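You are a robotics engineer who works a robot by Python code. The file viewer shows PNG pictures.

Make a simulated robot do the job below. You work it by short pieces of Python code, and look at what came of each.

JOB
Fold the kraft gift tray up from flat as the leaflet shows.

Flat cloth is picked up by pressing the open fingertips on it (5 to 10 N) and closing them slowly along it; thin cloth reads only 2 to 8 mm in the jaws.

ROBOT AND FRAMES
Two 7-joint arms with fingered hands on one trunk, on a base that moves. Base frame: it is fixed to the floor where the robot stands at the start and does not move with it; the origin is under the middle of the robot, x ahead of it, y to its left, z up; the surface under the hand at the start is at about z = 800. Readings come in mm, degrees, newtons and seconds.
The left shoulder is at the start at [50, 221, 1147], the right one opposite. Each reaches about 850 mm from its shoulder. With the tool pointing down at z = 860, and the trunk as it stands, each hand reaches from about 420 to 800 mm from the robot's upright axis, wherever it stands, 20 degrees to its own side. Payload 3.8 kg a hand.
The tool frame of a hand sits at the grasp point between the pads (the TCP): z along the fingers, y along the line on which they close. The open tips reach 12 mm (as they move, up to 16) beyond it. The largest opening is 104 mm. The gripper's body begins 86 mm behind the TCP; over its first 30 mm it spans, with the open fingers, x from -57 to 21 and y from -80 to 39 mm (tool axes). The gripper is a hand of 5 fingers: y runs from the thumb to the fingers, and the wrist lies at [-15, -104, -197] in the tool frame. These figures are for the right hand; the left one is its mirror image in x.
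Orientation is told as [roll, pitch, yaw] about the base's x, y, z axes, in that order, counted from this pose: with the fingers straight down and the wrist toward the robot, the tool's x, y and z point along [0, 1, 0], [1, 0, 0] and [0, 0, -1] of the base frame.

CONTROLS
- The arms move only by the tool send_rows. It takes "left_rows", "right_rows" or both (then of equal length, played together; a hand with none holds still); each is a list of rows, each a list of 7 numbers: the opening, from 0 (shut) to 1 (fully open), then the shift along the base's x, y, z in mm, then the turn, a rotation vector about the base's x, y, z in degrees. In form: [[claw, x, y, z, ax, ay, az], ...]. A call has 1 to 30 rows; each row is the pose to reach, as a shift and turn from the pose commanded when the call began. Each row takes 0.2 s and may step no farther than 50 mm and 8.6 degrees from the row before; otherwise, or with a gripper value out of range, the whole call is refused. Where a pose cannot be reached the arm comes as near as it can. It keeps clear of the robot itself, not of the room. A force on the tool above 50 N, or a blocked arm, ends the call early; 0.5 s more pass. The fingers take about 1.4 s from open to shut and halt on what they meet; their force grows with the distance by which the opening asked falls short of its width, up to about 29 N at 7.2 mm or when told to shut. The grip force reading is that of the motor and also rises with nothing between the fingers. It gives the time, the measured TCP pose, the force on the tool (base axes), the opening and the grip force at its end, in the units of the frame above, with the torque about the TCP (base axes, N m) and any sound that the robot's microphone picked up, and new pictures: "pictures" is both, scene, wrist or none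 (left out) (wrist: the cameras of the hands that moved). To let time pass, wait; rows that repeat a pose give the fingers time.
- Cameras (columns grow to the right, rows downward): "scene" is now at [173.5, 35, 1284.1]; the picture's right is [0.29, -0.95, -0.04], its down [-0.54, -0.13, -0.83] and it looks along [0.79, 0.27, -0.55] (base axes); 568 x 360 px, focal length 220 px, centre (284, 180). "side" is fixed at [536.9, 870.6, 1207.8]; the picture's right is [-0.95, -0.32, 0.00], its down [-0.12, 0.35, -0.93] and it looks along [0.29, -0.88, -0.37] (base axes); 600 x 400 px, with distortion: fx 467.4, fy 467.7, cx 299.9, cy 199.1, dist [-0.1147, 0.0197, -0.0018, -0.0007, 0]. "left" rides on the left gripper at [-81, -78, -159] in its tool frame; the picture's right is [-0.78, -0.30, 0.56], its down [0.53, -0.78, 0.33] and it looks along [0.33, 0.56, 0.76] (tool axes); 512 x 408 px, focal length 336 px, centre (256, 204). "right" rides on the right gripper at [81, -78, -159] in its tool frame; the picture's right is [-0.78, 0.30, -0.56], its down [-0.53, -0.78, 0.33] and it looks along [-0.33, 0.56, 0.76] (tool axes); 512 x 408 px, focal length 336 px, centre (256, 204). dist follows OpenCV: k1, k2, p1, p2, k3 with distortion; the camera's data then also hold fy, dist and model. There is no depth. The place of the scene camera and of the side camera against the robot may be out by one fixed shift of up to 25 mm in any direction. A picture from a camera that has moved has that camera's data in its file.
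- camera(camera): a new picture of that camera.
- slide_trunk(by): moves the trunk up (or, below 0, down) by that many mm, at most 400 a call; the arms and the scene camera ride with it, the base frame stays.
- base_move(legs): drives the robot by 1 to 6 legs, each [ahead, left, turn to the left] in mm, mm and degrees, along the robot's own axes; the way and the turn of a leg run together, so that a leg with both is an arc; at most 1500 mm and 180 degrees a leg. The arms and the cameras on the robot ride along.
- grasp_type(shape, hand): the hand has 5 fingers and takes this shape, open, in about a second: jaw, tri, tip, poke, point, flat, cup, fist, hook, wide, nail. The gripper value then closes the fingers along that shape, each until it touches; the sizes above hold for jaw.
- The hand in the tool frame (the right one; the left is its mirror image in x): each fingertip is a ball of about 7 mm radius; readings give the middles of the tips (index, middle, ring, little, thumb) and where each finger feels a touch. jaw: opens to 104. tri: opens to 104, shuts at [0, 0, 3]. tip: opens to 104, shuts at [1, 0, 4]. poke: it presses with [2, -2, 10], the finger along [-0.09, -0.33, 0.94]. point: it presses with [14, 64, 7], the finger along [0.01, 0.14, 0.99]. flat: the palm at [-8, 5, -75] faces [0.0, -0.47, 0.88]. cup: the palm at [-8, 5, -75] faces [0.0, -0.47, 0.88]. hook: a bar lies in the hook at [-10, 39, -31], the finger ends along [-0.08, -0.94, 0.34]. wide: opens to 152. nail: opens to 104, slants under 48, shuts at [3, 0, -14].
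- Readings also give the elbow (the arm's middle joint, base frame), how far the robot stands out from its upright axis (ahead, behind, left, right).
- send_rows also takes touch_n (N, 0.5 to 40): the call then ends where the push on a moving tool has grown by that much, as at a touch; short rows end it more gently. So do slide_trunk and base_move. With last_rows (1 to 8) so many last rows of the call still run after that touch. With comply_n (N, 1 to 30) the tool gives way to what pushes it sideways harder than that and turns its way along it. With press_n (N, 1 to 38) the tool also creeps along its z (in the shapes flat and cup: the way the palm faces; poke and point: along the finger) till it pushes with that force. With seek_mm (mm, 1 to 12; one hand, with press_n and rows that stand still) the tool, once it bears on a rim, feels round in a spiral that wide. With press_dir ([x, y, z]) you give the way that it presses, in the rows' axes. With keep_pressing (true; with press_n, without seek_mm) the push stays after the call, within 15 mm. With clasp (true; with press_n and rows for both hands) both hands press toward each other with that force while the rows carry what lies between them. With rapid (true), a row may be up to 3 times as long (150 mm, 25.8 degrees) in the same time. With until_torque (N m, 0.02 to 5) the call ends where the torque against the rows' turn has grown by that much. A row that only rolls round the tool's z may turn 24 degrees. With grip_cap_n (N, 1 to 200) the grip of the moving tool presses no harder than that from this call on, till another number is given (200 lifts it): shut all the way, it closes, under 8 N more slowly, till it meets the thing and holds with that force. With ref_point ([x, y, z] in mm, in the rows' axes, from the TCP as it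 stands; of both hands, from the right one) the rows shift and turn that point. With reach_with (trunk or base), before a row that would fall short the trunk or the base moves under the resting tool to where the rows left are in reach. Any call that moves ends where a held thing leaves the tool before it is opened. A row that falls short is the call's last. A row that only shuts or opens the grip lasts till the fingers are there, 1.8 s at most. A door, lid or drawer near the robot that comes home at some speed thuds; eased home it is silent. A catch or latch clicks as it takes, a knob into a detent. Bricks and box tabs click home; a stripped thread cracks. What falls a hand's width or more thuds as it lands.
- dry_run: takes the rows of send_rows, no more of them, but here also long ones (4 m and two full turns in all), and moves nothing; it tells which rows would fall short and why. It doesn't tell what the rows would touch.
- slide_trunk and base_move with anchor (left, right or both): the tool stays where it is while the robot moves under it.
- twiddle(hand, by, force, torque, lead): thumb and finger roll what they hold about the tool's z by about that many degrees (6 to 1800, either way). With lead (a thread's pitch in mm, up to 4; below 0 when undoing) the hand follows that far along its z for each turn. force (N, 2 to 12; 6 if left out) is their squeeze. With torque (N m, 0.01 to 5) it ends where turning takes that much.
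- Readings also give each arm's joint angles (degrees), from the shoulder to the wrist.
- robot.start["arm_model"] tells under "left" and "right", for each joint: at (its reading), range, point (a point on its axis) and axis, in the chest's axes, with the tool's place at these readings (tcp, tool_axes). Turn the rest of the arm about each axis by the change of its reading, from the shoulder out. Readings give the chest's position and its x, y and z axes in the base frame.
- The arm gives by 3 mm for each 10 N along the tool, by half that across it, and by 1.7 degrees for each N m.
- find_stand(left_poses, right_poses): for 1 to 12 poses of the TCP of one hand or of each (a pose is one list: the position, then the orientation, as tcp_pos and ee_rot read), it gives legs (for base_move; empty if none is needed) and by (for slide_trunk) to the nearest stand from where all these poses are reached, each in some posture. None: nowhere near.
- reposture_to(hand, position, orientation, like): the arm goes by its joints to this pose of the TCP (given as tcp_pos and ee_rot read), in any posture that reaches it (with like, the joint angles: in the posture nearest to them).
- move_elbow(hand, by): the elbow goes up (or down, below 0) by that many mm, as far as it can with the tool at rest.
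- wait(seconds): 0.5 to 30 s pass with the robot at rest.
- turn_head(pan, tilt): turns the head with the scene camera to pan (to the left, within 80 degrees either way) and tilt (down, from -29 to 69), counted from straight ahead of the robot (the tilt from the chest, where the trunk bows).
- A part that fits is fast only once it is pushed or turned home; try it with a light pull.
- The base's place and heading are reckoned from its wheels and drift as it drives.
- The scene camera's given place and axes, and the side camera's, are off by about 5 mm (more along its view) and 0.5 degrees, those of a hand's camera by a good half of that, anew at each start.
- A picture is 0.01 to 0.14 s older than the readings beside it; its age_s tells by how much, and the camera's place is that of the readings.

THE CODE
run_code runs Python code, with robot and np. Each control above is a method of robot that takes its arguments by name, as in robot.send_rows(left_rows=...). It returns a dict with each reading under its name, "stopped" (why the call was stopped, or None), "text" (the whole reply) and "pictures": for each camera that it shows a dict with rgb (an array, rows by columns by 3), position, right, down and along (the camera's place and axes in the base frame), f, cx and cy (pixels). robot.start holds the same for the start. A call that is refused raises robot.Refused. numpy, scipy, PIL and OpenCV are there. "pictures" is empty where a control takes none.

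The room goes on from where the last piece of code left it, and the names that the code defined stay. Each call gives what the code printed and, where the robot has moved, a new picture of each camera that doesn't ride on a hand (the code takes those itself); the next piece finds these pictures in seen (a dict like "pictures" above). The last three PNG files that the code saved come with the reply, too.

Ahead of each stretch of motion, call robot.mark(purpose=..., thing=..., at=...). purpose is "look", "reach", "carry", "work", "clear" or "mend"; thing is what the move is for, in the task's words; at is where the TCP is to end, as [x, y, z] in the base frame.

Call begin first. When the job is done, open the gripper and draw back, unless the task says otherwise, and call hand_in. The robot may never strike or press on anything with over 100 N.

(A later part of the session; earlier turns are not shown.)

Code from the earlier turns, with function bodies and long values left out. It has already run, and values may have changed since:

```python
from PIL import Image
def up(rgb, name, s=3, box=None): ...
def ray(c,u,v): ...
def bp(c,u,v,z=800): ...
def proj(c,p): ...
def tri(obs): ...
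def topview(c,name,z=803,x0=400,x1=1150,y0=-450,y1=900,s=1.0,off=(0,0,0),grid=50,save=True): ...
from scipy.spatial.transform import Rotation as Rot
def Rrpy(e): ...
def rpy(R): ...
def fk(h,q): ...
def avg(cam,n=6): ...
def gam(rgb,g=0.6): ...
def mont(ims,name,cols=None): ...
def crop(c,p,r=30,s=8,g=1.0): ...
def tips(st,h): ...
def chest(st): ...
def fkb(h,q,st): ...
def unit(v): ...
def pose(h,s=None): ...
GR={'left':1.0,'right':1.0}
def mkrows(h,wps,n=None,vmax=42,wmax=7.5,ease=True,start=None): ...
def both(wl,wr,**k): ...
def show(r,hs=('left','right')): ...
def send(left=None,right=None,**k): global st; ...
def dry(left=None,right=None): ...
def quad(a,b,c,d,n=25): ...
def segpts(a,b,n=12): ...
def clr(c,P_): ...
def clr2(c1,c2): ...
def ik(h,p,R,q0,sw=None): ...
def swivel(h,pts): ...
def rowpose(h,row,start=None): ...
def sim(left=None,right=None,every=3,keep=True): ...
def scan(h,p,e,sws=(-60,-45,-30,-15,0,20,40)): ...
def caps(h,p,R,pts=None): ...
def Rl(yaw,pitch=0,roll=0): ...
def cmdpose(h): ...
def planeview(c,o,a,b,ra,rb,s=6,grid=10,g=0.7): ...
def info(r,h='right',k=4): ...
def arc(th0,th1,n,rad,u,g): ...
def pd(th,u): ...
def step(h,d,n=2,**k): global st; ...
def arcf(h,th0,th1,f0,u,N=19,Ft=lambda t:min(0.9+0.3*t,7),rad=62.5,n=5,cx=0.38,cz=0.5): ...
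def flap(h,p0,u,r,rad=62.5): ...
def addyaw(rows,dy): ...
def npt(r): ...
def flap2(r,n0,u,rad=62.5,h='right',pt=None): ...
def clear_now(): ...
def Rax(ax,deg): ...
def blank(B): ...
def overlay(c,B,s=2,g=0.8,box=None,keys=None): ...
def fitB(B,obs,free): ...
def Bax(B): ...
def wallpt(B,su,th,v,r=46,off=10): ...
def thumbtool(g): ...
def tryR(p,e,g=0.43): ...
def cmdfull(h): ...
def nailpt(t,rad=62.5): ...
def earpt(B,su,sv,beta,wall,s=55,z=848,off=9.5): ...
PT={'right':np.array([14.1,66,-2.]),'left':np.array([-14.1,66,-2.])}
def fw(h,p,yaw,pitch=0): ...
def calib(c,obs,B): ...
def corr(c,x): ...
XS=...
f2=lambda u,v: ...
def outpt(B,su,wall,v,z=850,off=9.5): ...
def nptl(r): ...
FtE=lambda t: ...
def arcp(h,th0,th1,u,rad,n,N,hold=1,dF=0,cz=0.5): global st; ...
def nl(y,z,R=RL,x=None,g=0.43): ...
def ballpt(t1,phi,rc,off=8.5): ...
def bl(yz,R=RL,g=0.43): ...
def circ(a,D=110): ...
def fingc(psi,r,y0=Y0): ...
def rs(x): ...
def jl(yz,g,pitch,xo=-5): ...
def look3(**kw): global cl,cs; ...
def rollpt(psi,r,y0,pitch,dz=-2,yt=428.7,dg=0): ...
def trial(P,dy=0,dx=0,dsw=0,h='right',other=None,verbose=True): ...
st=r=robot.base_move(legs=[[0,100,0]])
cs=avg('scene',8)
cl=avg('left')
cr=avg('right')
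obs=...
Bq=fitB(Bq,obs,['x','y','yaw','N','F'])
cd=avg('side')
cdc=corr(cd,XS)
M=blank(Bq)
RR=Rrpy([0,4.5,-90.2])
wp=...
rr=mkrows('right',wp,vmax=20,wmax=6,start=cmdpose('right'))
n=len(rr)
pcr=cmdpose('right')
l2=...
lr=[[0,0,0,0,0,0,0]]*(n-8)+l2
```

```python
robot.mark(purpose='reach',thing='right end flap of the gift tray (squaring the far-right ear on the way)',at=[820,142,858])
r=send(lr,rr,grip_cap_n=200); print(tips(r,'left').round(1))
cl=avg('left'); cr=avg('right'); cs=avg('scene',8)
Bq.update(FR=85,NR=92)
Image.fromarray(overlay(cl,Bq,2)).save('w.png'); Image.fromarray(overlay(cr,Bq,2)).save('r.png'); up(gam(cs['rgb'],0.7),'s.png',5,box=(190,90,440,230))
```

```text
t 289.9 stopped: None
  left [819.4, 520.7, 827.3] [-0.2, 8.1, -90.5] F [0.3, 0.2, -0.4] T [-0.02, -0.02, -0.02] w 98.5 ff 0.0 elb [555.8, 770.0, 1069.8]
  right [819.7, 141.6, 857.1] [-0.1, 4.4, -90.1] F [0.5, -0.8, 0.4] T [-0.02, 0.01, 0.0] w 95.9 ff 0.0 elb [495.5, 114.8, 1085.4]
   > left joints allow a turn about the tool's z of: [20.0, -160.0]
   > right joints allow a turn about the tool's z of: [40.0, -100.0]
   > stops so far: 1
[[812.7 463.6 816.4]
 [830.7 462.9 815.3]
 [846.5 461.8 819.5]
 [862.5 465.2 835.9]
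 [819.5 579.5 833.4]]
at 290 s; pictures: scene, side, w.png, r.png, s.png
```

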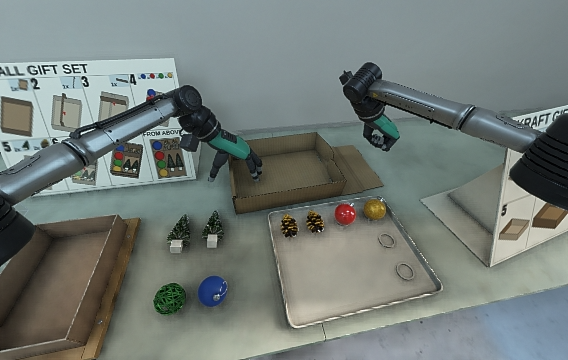

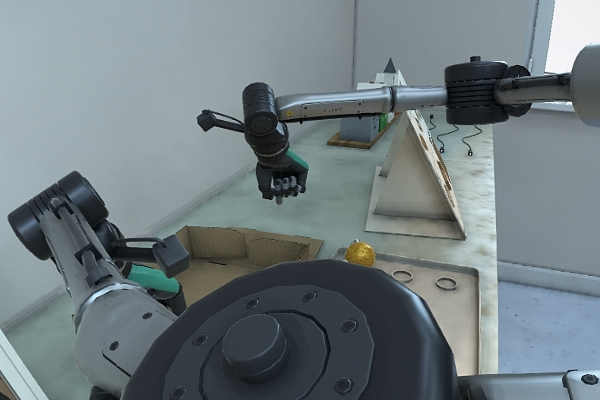

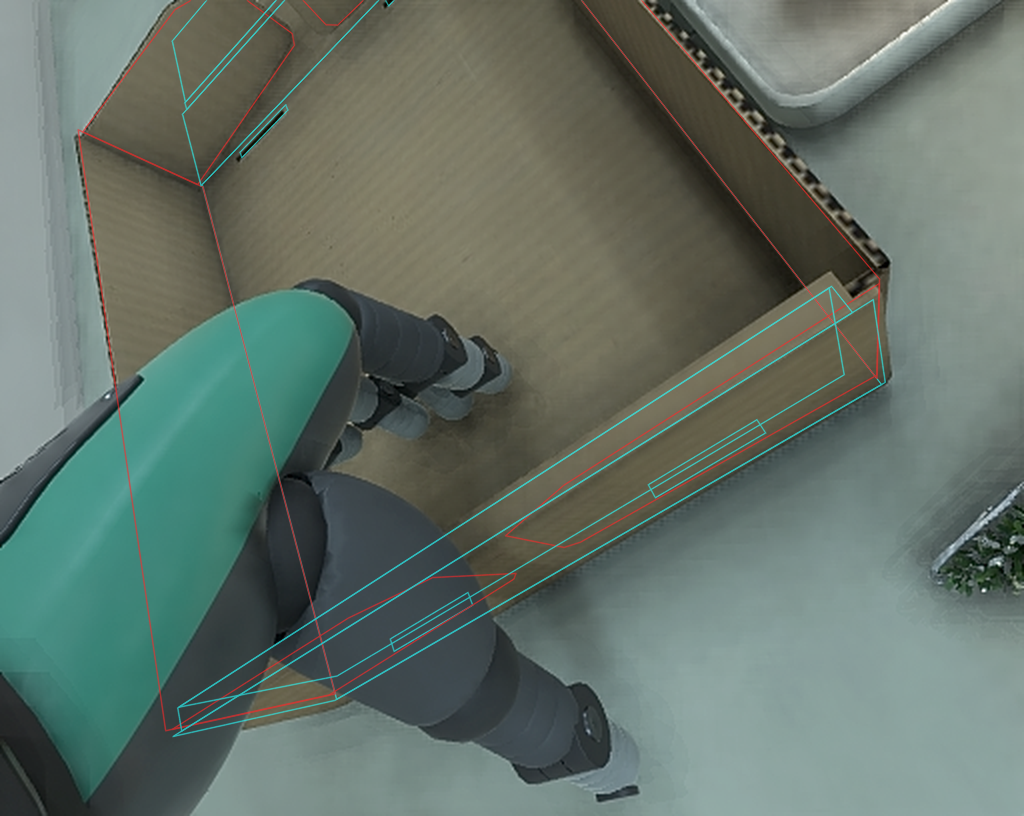

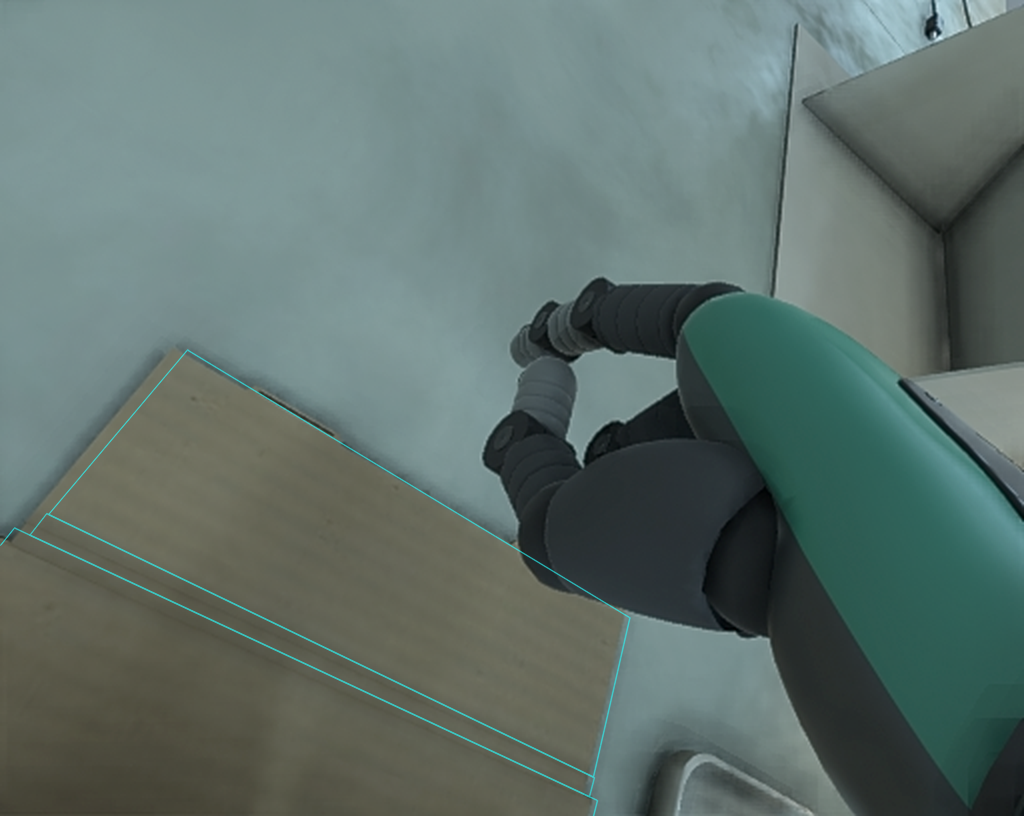

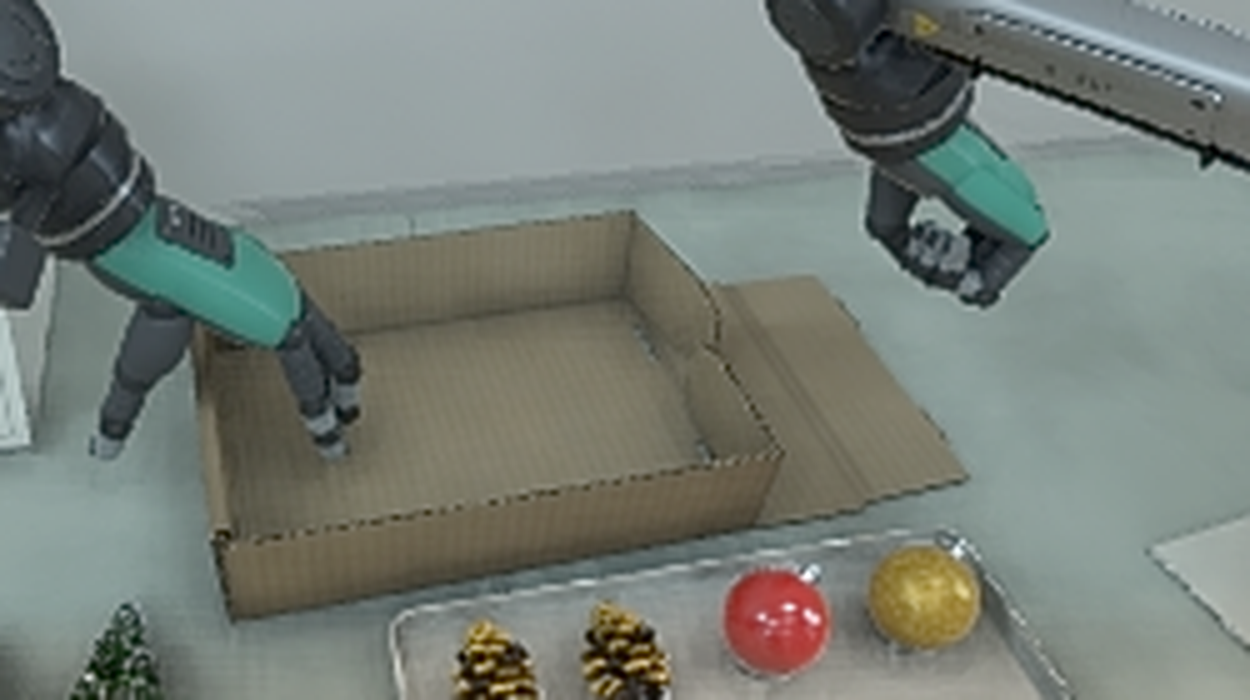

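```python
a,b=bp(cr,175/2,346/2,802),bp(cr,625/2,614/2,802); print(a,b,(a+b)/2,np.degrees(np.arctan2(a[1]-b[1],a[0]-b[0])))
mid=(a+b)/2
robot.mark(purpose='work',thing='hold the floor of the gift tray down',at=[819,521,821])
r=send([[1,0,0,-3,0,0,0],[1,0,0,-6,0,0,0],[1,0,0,-9,0,0,0],[1,0,0,-12,0,0,0]],None,press_n=22,press_dir=[0,0,-1],keep_pressing=True)
robot.mark(purpose='reach',thing='right end flap of the gift tray',at=[round(mid[0]),140,797])
st=robot.grasp_type(shape='nail',hand='right'); GR['right']=1.0; show(st)
NTr=np.array([0.8,27.5,-5.]); RR=Rrpy([0,4.5,-90])
pT=np.array([mid[0],mid[1]-8,0])-RR@NTr; pT[2]=801
rr=mkrows('right',[(pT+[0,0,35],RR,0.5),(pT,RR,0.43)],vmax=20,start=cmdpose('right')); print(pT,len(rr))
r=send(None,rr); info(r,'right',0); info(r,'right',4)
cr=avg('right'); Image.fromarray(overlay(cr,Bq,2)).save('r.png')
```

```text
[922.1 120.7 802. ] [727.  119.8 802. ] [824.5 120.2 802. ] 0.2729085349610705
t 291.2 stopped: None
  left [821.0, 518.6, 819.4] [1.0, 5.3, -90.0] F [-2.9, 2.9, 25.0] T [-1.39, -0.15, -0.11] w 96.3 ff 0.1 elb [555.6, 775.2, 1058.4]
  right [816.1, 142.2, 858.6] [0.0, 4.4, -90.1] F [0.1, 0.6, 0.5] T [-0.01, 0.0, 0.0] w 95.9 ff 0.1 elb [496.8, 116.2, 1086.6]
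   > left_still pressing with: 22
   > left_touch: [-, [7.0, 59.2, 10.7], -, -, -]
   > left joints allow a turn about the tool's z of: [10.0, -160.0]
   > stops so far: 1
t 292.1 stopped: None
  left [820.4, 518.7, 819.0] [1.0, 5.0, -90.2] F [-4.0, 7.8, 27.4] T [-1.42, -0.09, -0.16] w 102.4 ff 0.0 elb [552.9, 772.9, 1060.9]
  right [817.5, 141.2, 860.4] [0.1, 4.2, -90.1] F [0.2, 0.8, 0.1] T [-0.01, 0.01, 0.04] w 92.4 ff 0.1 elb [496.8, 116.2, 1086.6]
   > left_still pressing with: 22
   > left_touch: [-, [7.4, 60.1, 12.0], -, -, -]
   > stops so far: 1
[823.7 140.1 801. ] 8
t 295.3 stopped: None
  left [820.0, 520.9, 819.3] [0.8, 5.5, -90.2] F [-4.5, 8.9, 22.2] T [-1.29, -0.08, -0.2] w 103.5 ff 0.1 elb [553.4, 771.2, 1056.6]
  right [823.9, 138.9, 800.8] [0.3, 4.8, -90.1] F [-0.2, 0.6, -0.7] T [-0.02, -0.04, 0.02] w 43.3 ff 0.1 elb [502.7, 127.7, 1065.8]
   > left_still pressing with: 22
   > left_touch: [-, [8.5, 63.9, 10.6], -, -, -]
   > right joints allow a turn about the tool's z of: [30.0, -90.0]
   > stops so far: 1
  tip [825.1 108.1 812.1] tool [1.3, 29.7, -13.8] touch None
  tip [825.3 167.3 819.1] tool [1.4, -29.8, -15.9] touch None
at 295 s; pictures: scene, side, r.png
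```

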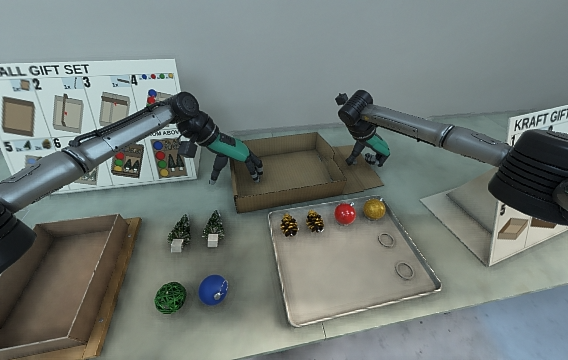

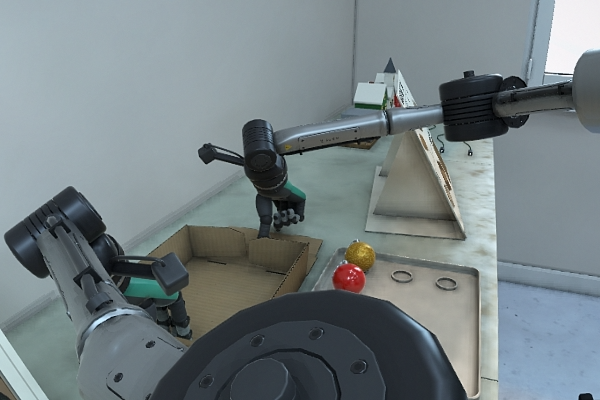

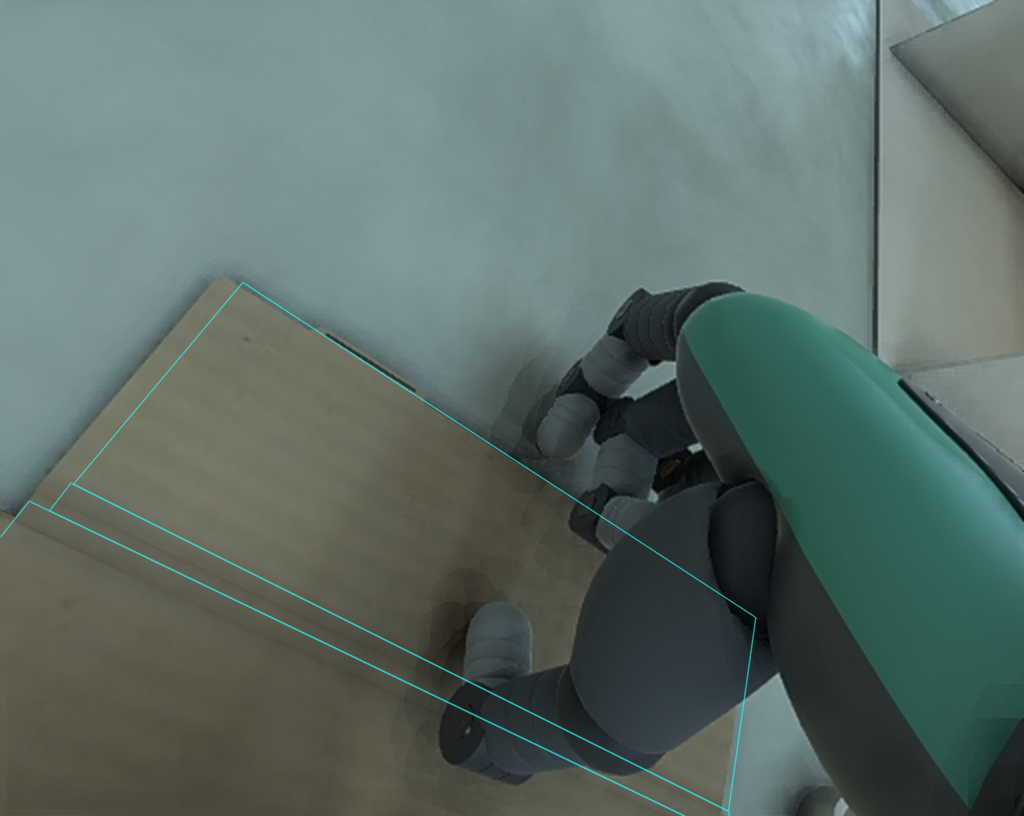

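```python
UR=np.array([0,1.,0])
robot.mark(purpose='work',thing='fold up the right end wall of the gift tray',at=[824,190,857])
def nptr(r): p,R=pose('right',r); return p+R@NTr
rows=[[0.43,0,a,b,0,0,0] for a,b in [(1,-4),(3,-6),(6.5,-6.3),(10,-6.3),(10,-6.3),(10,-6.3)]]
r=send(None,rows); info(r,'right',0); print(nptr(r))
```

```text
t 296.9 stopped: None
  left [819.8, 520.5, 820.3] [1.0, 5.4, -90.1] F [-2.4, 5.5, 21.3] T [-1.2, -0.13, -0.12] w 103.5 ff 0.1 elb [553.4, 771.2, 1056.6]
  right [825.3, 146.0, 794.3] [0.5, 4.4, -90.1] F [-0.3, -4.5, 5.1] T [-0.13, -0.06, 0.02] w 45.4 ff 0.1 elb [504.5, 134.4, 1060.9]
   > left_mean force: [-2.69, 5.94, 21.27]
   > left_still pressing with: 22
   > left_touch: [-, [8.4, 62.8, 10.7], -, -, -]
   > right_mean force: [0.08, -3.3, 5.09]
   > right_touch: [[2.9, 27.9, -7.0], -, -, -, -]
   > right joints allow a turn about the tool's z of: [30.0, -100.0]
   > stops so far: 1
  tip [825.7 113.8 805.4] tool [0.6, 31.3, -13.5] touch [[2.9, 27.9, -7.0], None, None, None, None]
  touch 0 [828.1 117.6 799.2] rel [ 2.4  3.9 -6.2]
[826.  118.2 797.2]
at 297 s; pictures: scene, side
```

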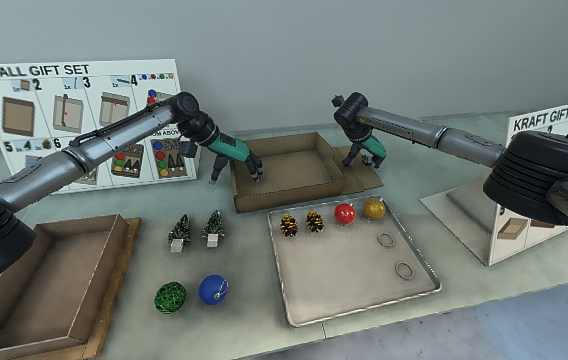

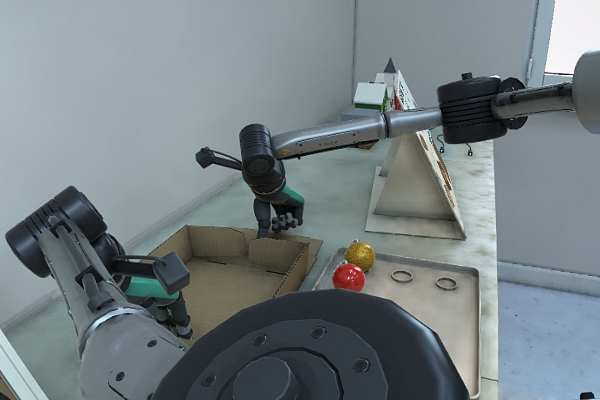

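```python
NTr=np.array([0.8,27.0,-7.5])
r,F=step('right',UR*3.2+[0,0,0.5],n=2)
n0=nptr(r); n0[2]=800.5; print(n0,nptr(r))
ok=-r['right_force'][1]>5.8
if ok:
    rows=[[0.43,*(UR*a+[0,0,b]).round(2),0,0,0] for a,b in [(1.2,3.5),(1.6,8.5),(2.3,14),(3.4,19.5)]]
    r=robot.send_rows(right_rows=rows); st=r
    th,f0=flap2(r,n0,UR,64,'right',nptr(r)); print(f0,nptr(r))
    ok=f0[0]>5
if ok:
    r=arcp('right',th,37,UR,64,6,12,hold=0,dF=2)
    th,f0=flap2(r,n0,UR,64,'right',nptr(r)); print(f0,nptr(r),r['stopped'])
cr=avg('right'); Bq.update(x=824,y=391,yaw=0.5,R1=0,R2=th/2,R3=th/2); Image.fromarray(overlay(cr,Bq,2)).save('r.png')
```

```text
[0.  3.2 0.5] -> [824.3 148.6 797.5] F [2.2, -6.7, 6.3] touch [[1.3, 28.9, -6.8], None, None, None, None] other [-1.3, 4.4, 20.5]  []
[824.9 121.1 800.5] [824.9 121.1 802.9]
  theta 17.5 radius 64.8 N 11.5 Ft 2.1 [[-2.8, 28.2, -6.8], None, None, None, None] [-1.7, 5.1, 21.1] [504.6, 134.2, 1069.5]
(np.float64(11.6), np.float64(-1.4)) [824.2 123.3 820. ]
  theta 38.0 radius 66.8 N 12.2 Ft 3.3 [[0.4, 23.0, -8.0], None, None, None, None] [-1.1, 5.0, 20.8] [506.5, 128.4, 1078.0]
(np.float64(11.7), np.float64(-4.9)) [821.9 132.5 841.6] None
at 301 s; pictures: scene, side, r.png
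```

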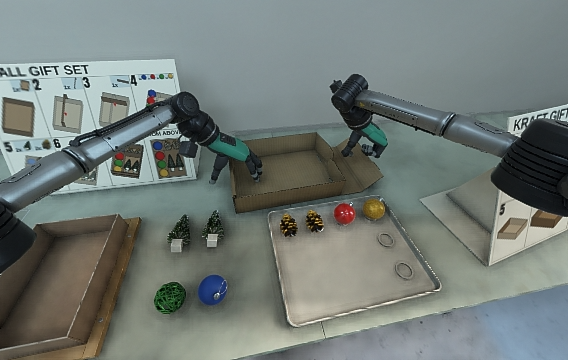

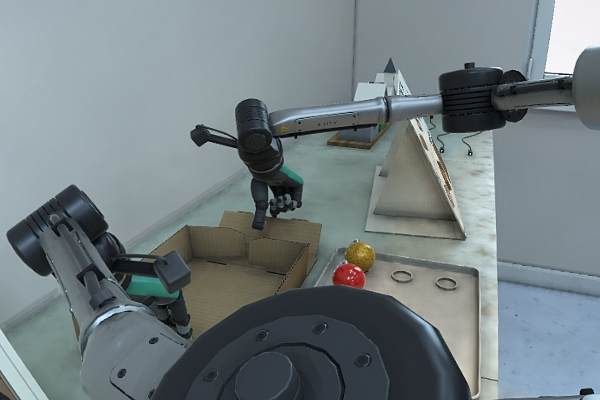

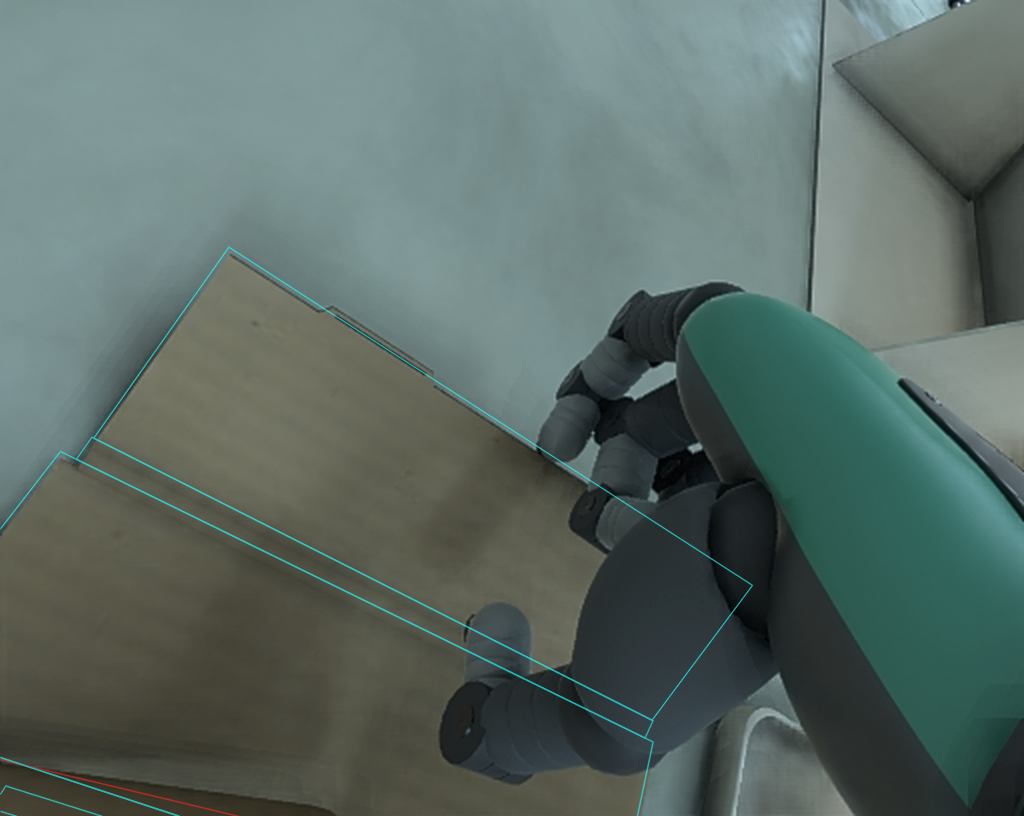

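```python
r=arcp('right',th,53,UR,65,4,13,hold=0,dF=0.5)
th,f0=flap2(r,n0,UR,64,'right',nptr(r)); print(f0,nptr(r),r['stopped'])
if f0[0]>4:
    r=arcp('right',th,69,UR,65,4,13,hold=0,dF=0)
    th,f0=flap2(r,n0,UR,64,'right',nptr(r)); print(f0,nptr(r),r['stopped'])
pc,Rc=cmdfull('right')
RJ=Rrpy([0,10,-89.6])
def nr(y,z,R=RR,g=0.43): return (np.array([824,y,z])-R@NTr,R,g)
if th>60:
    rr=mkrows('right',[nr(148,862),(np.array([826,150,858.]),RJ,0.43)],vmax=12,wmax=3,start=(pc,Rc))
    robot.mark(purpose='reach',thing='underside of the right end flap of the gift tray',at=[826,150,858])
    r=send(None,rr)
cr=avg('right'); Bq.update(y=391.5,R1=0,R2=14,R3=14); Image.fromarray(overlay(cr,Bq,2)).save('r.png')
cs=avg('scene',8); up(gam(cs['rgb'],0.7),'s.png',7,box=(290,90,420,210))
```

```text
theta 56.2 radius 66.5 N 13.0 Ft 3.3 [[5.0, 24.4, -7.0], None, None, None, None] [-0.7, 6.7, 21.5] [509.1, 134.2, 1078.9]
(np.float64(10.0), np.float64(-9.0)) [823.8 148.1 855.8] None
  theta 70.4 radius 65.0 N 10.2 Ft 2.2 [[5.4, 24.7, -7.4], None, None, None, None] [-0.1, 5.5, 21.3] [514.0, 135.7, 1082.0]
(np.float64(5.5), np.float64(-8.9)) [822.4 163.3 861.7] None
t 305.0 stopped: None
  left [821.5, 519.6, 820.1] [1.1, 5.1, -89.8] F [-1.2, 4.9, 23.5] T [-1.36, -0.15, -0.07] w 103.4 ff 0.1 elb [554.1, 773.3, 1057.7]
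  right [825.4, 148.3, 859.5] [0.5, 9.2, -88.6] F [-0.8, 0.1, 0.5] T [-0.01, -0.04, 0.0] w 43.6 ff 0.1 elb [499.8, 113.1, 1086.2]
   > left_still pressing with: 22
   > left_touch: [-, [6.9, 62.5, 11.5], -, -, -]
   > right joints allow a turn about the tool's z of: [40.0, -90.0]
   > stops so far: 1
at 305 s; pictures: scene, side, r.png, s.png
```

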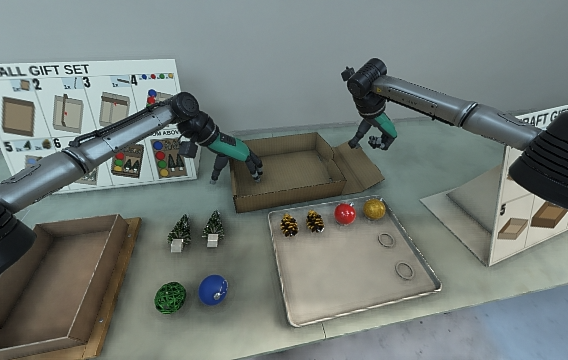

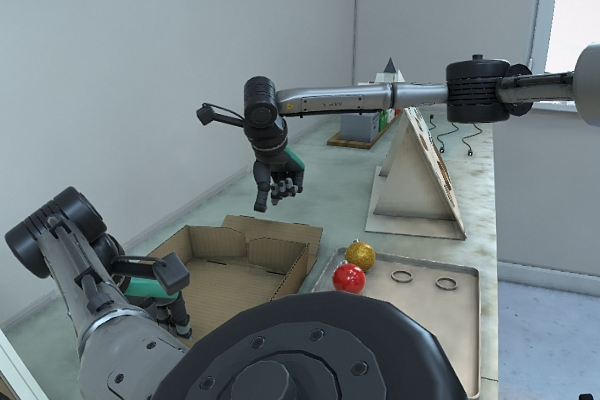

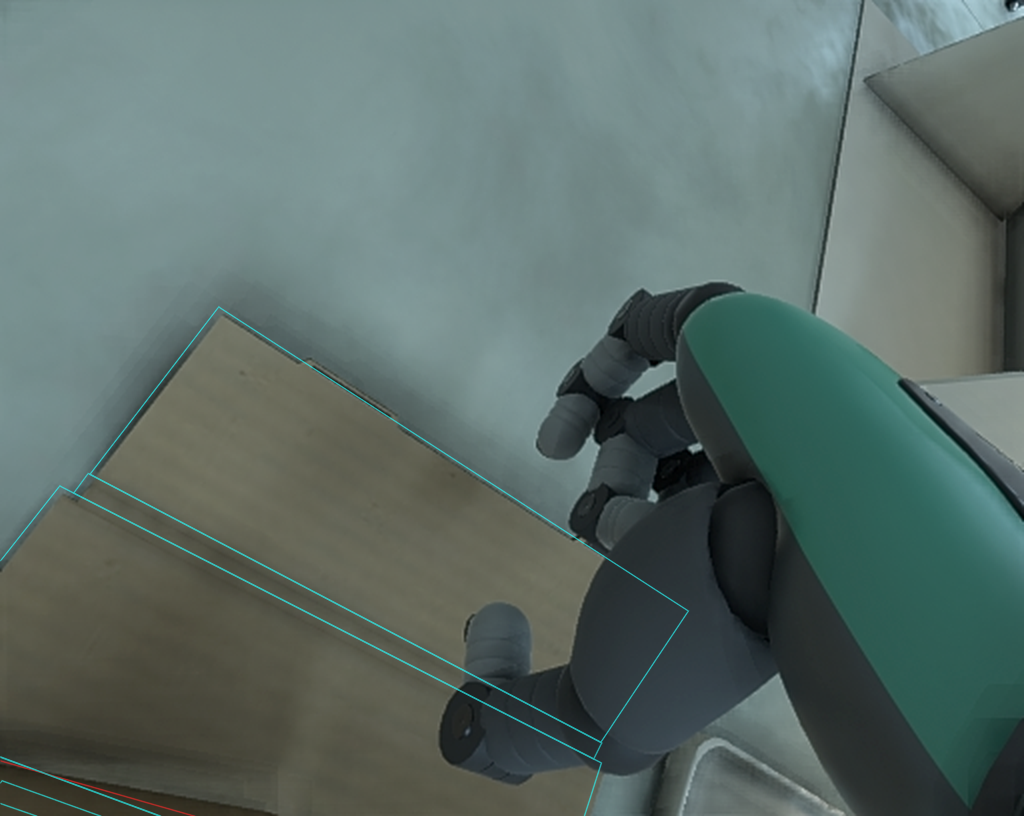

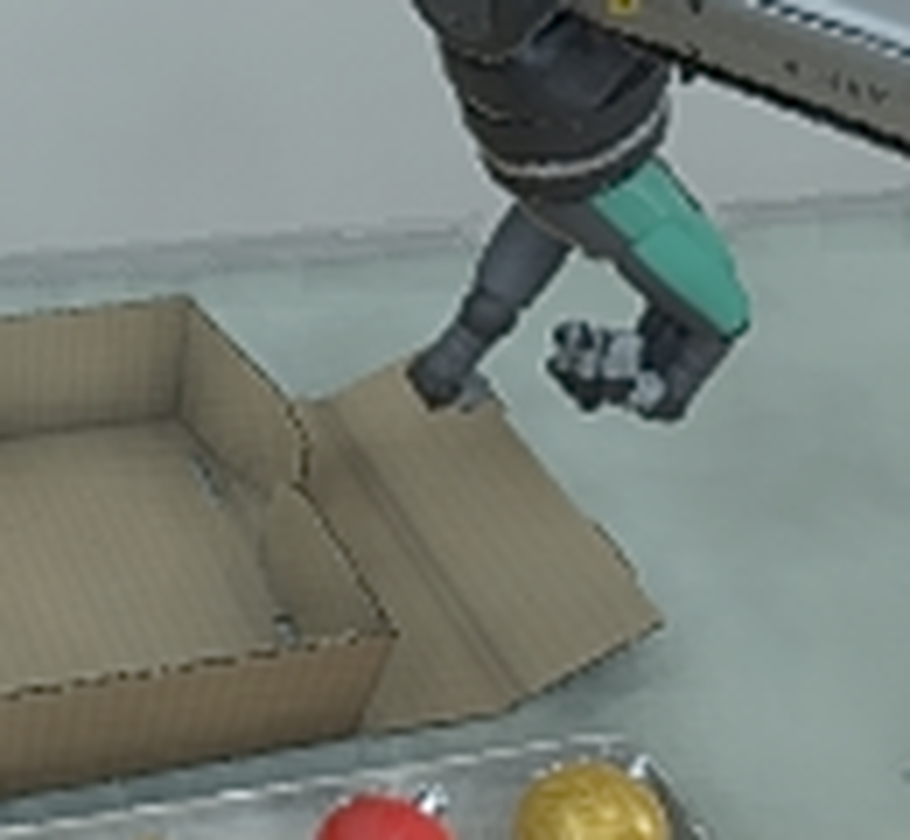

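```python
YC=251.5; XC=824.0
def ballS(t1,phi,rc,off=8.5):
    a=np.radians(t1); s=np.radians(t1+phi)
    return np.array([0,801.5])+66.7*np.array([np.cos(a),np.sin(a)])+rc*np.array([np.cos(s),np.sin(s)])+off*np.array([np.sin(s),-np.cos(s)])
BI=np.array([1.3,29.7,-13.8]); R7=Rrpy([0,6.5,-89.6])
def br(sz,R=R7,g=0.43): s,z=sz; return (np.array([XC,YC-s,z])-R@BI,R,g)
print(tips(st,'right')[0])
wp=[br((138,842)),br((138,820)),br((125,814.5)),br(ballS(0,27,48)),br(ballS(10,39,48)),br(ballS(25,49,48)),br(ballS(45,54,48)),br(ballS(68,55,48)),br(ballS(90,57,49))]
rr=mkrows('right',wp,vmax=14,start=cmdpose('right')); print(len(rr),ballS(90,57,49))
sim(None,rr,every=3); dry(None,rr)
```

```text
[827.3 117.5 869.4]
22 [-36.5 902. ]
2  r [821. 143. 833.] e0 q[  78.   44.  -75.   68. -132.   97.  -68.] (72, 'elb') (65, 'thumb') (233, 'fing', 'wrist')
5  r [821. 161. 806.] e0 q[  75.   41.  -76.   67. -133.   96.  -65.] (71, 'elb') (65, 'thumb') (205, 'fing', 'wrist')
8  r [821. 179. 838.] e0 q[  79.   41.  -76.   70. -131.  100.  -64.] (73, 'elb') (65, 'thumb') (205, 'fing', 'wrist')
11  r [821. 204. 869.] e0 q[  83.   40.  -78.   72. -128.  104.  -62.] (76, 'elb') (65, 'thumb') (192, 'fing', 'thumb')
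14  r [821. 238. 891.] e0 q[  85.   37.  -79.   73. -126.  108.  -59.] (82, 'elb') (65, 'thumb') (165, 'fing', 'thumb')
17  r [821. 278. 899.] e0 q[  87.   32.  -80.   73. -125.  110.  -56.] (92, 'elb') (65, 'thumb') (130, 'fing', 'thumb')
20  r [821. 314. 894.] e0 q[  87.   27.  -81.   70. -124.  111.  -52.] (106, 'elb') (65, 'thumb') (93, 'fing', 'thumb')
21  r [821. 318. 893.] e0 q[  87.   27.  -81.   70. -124.  111.  -52.] (108, 'elb') (65, 'thumb') (89, 'fing', 'thumb')
every row is in reach
right fingertips at the last pose, as now bent (base frame): [[823.0, 288.0, 902.0], [813.0, 317.0, 939.0], [797.0, 319.0, 947.0], [786.0, 320.0, 954.0], [823.0, 347.0, 909.0]]
at 305 s; pictures: scene, side
```

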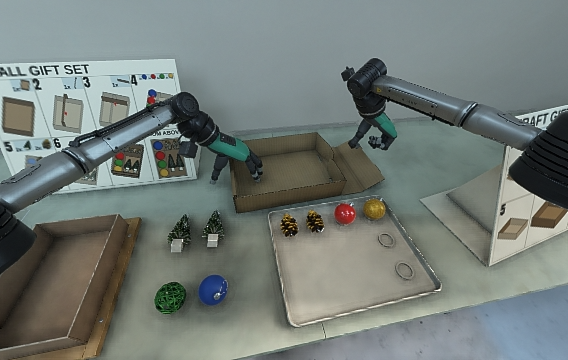

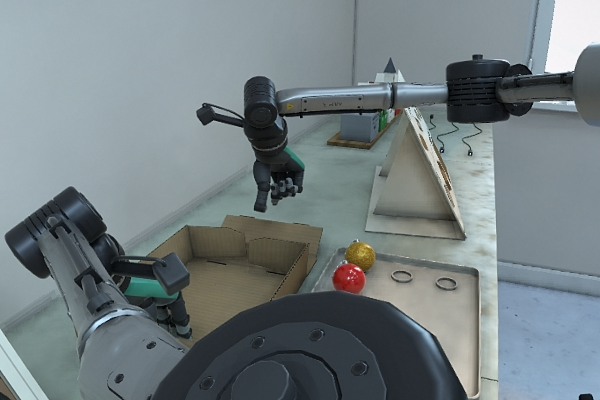

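```python
robot.mark(purpose='work',thing='fold up the right end wall of the gift tray',at=[821,318,893])
r=send(None,rr); info(r,'right',0)
cr=avg('right'); cl=avg('left'); cs=avg('scene',8); cd=avg('side'); cdc=corr(cd,XS)
Bq.update(R1=88,R2=45,R3=14,FR=90)
Image.fromarray(overlay(cr,Bq,2)).save('r.png'); up(gam(cs['rgb'],0.7),'s.png',8,box=(270,90,390,210)); Image.fromarray(overlay(cdc,Bq,7,box=(160,180,340,290))).save('d.png')
```

```text
t 309.9 stopped: None
  left [821.0, 519.7, 819.8] [0.9, 5.4, -89.9] F [0.7, 4.6, 21.5] T [-1.24, -0.16, -0.03] w 103.2 ff 0.0 elb [552.4, 774.9, 1058.7]
  right [821.9, 318.4, 892.1] [-0.3, 6.6, -89.8] F [-0.7, -0.8, 2.5] T [-0.04, -0.06, 0.01] w 44.4 ff 0.0 elb [547.8, 199.1, 1115.8]
   > left_still pressing with: 22
   > left_touch: [-, [8.5, 61.9, 11.0], -, -, -]
   > right_touch: [[3.9, 27.2, -6.3], -, -, -, -]
   > right joints allow a turn about the tool's z of: [50.0, -110.0]
   > stops so far: 1
  tip [822.6 286.9 902.3] tool [0.5, 30.1, -13.8] touch [[3.9, 27.2, -6.3], None, None, None, None]
  touch 0 [825.9 290.7 895.2] rel [ 3.3  3.8 -7.1]
at 310 s; pictures: scene, side, r.png, s.png, d.png
```

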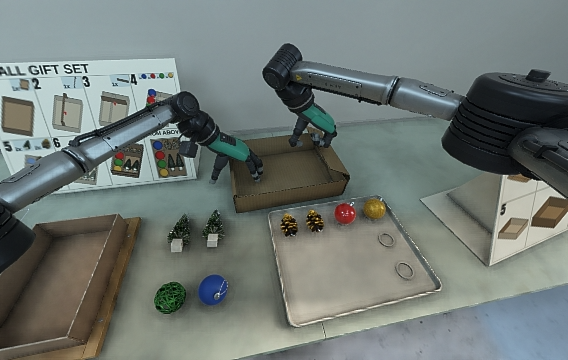

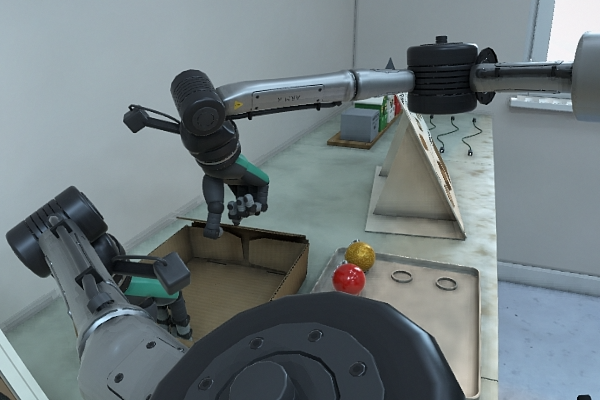

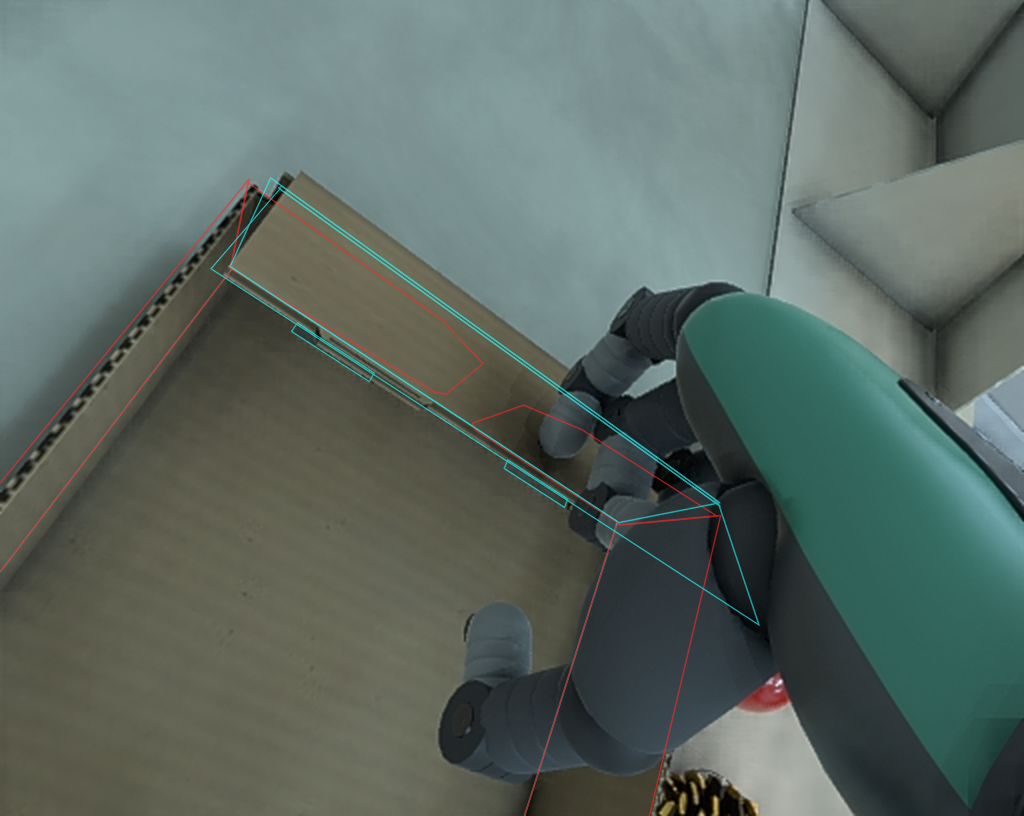

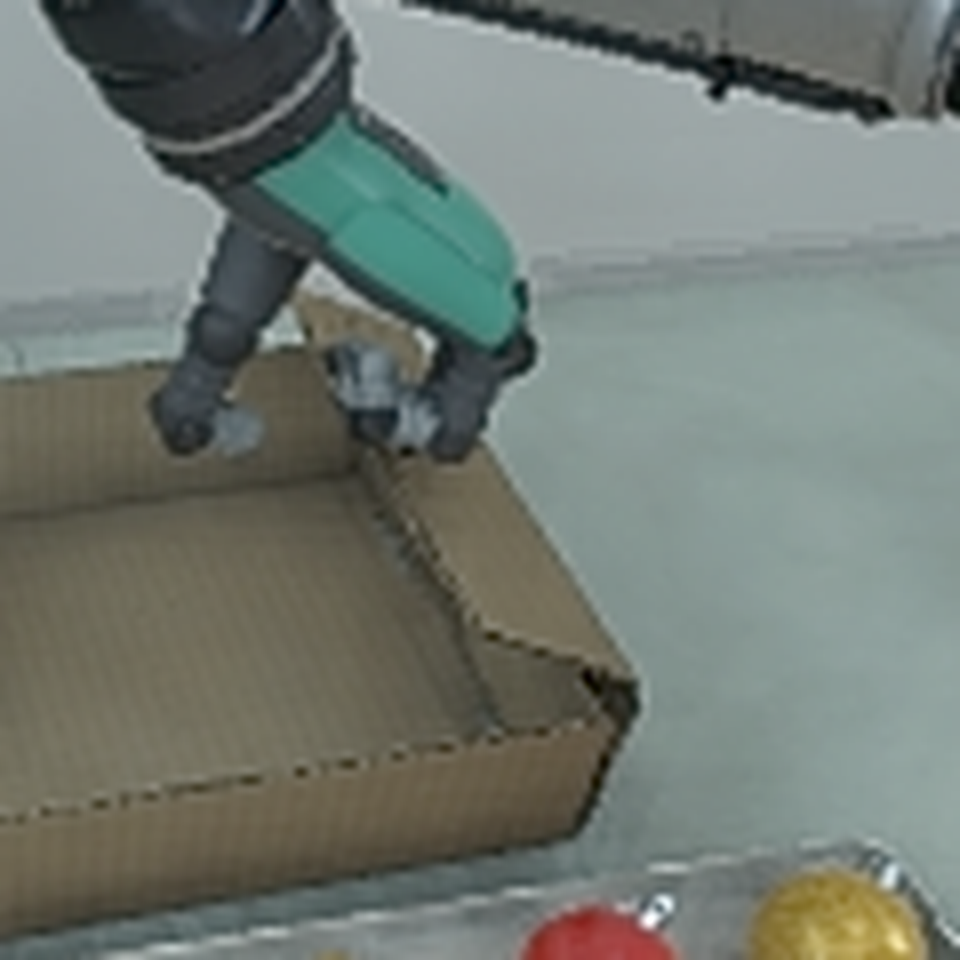

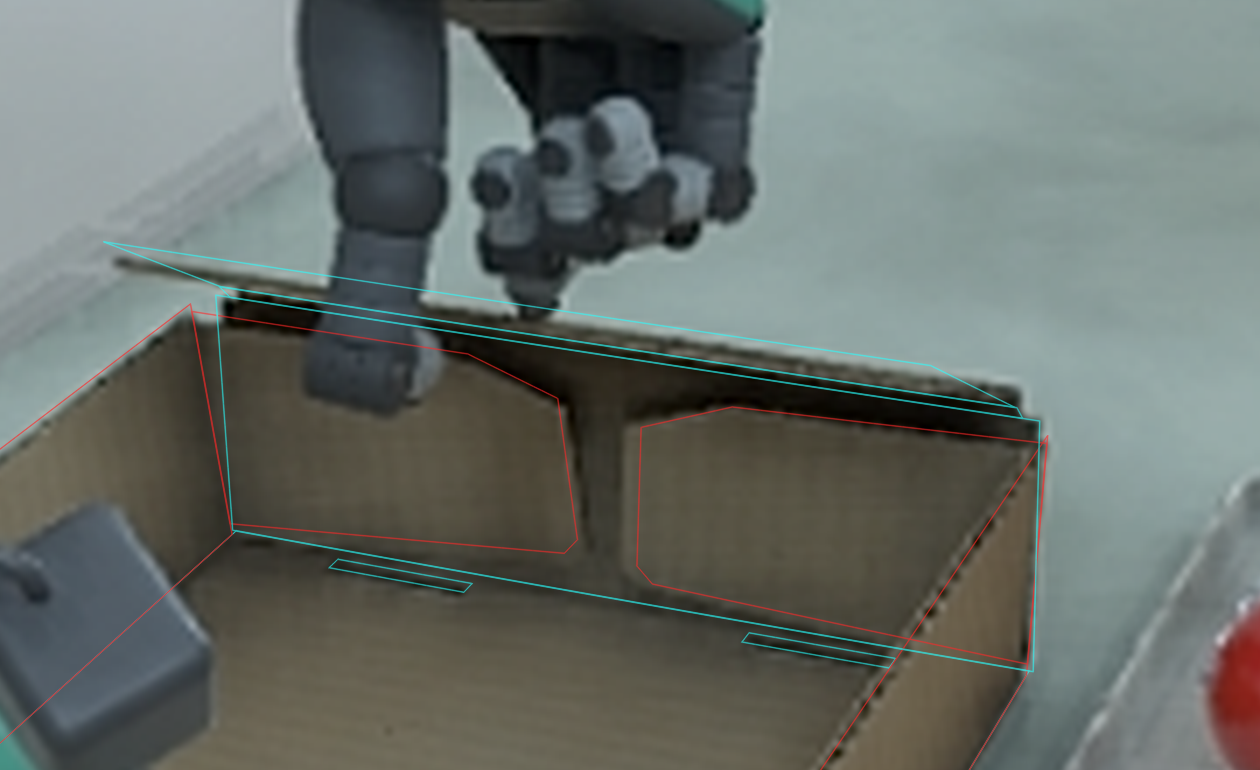

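```python
def circS(a,D): a=np.radians(a); return np.array([D*np.cos(a),801.5+D*np.sin(a)])
rr=mkrows('right',[br((-44,897.5))],vmax=5,start=cmdpose('right'))
r=send(None,rr)
RJ=Rrpy([0,12,-89.6])
wp=[br(circS(97,108)),br(circS(78,111)),br((56,908)),br((95,930),Rrpy([0,9,-89.6])),(np.array([824,122,920.]),RJ,0.43)]
rr=mkrows('right',wp,vmax=25,start=cmdpose('right')); print(len(rr),[w[0].round() for w in wp])
sim(None,rr,every=3)
robot.mark(purpose='reach',thing='right inner wall of the gift tray',at=[824,122,920])
r=send(None,rr)
cr=avg('right'); cl=avg('left'); cs=avg('scene',8); cd=avg('side'); cdc=corr(cd,XS)
Bq.update(R1=43,R2=25,R3=12,FR=88)
Image.fromarray(overlay(cr,Bq,2)).save('r.png'); up(gam(cs['rgb'],0.7),'s.png',7,box=(280,80,420,210)); Image.fromarray(overlay(cdc,Bq,7,box=(160,160,340,290))).save('d.png')
```

```text
t 311.1 stopped: None
  left [821.2, 519.6, 820.2] [0.9, 5.3, -89.8] F [-1.1, 4.6, 22.0] T [-1.23, -0.16, -0.03] w 103.1 ff 0.1 elb [552.4, 774.9, 1058.7]
  right [821.9, 325.8, 887.2] [0.1, 6.3, -89.8] F [1.2, -0.8, 2.4] T [-0.06, -0.01, -0.01] w 43.4 ff 0.0 elb [556.0, 202.4, 1110.7]
   > left_still pressing with: 22
   > left_touch: [-, [6.9, 62.0, 10.5], -, -, -]
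   > right_touch: [[4.8, 26.8, -6.6], -, -, -, -]
   > right joints allow a turn about the tool's z of: [50.0, -120.0]
   > stops so far: 1
11 [array([822., 296., 898.]), array([822., 259., 900.]), array([822., 227., 898.]), array([822., 188., 921.]), array([824., 122., 920.])]
2  r [821. 281. 899.] e0 q[  91.   32.  -86.   72. -120.  108.  -54.] (95, 'elb') (67, 'thumb') (126, 'fing', 'thumb')
5  r [821. 212. 904.] e0 q[  91.   40.  -85.   74. -121.  105.  -60.] (82, 'elb') (67, 'thumb') (194, 'fing', 'thumb')
8  r [822. 146. 920.] e0 q[  93.   47.  -84.   71. -118.  101.  -69.] (81, 'fore') (67, 'thumb') (264, 'fing', 'thumb')
10  r [823. 121. 920.] e0 q[  93.   49.  -84.   68. -118.   99.  -73.] (70, 'fore') (67, 'thumb') (289, 'fing', 'thumb')
t 313.7 stopped: None
  left [821.1, 519.6, 820.1] [0.9, 5.3, -89.8] F [-0.6, 4.7, 21.2] T [-1.19, -0.15, 0.03] w 103.1 ff 0.1 elb [552.4, 774.9, 1058.7]
  right [825.0, 121.7, 921.3] [0.0, 12.1, -89.4] F [0.4, -0.8, 0.0] T [-0.02, 0.04, -0.02] w 44.6 ff 0.0 elb [496.6, 100.1, 1134.5]
   > left_still pressing with: 22
   > left_touch: [-, [8.1, 62.4, 10.6], -, -, -]
   > right joints allow a turn about the tool's z of: [40.0, -90.0]
   > stops so far: 1
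at 314 s; pictures: scene, side, r.png, s.png, d.png
```

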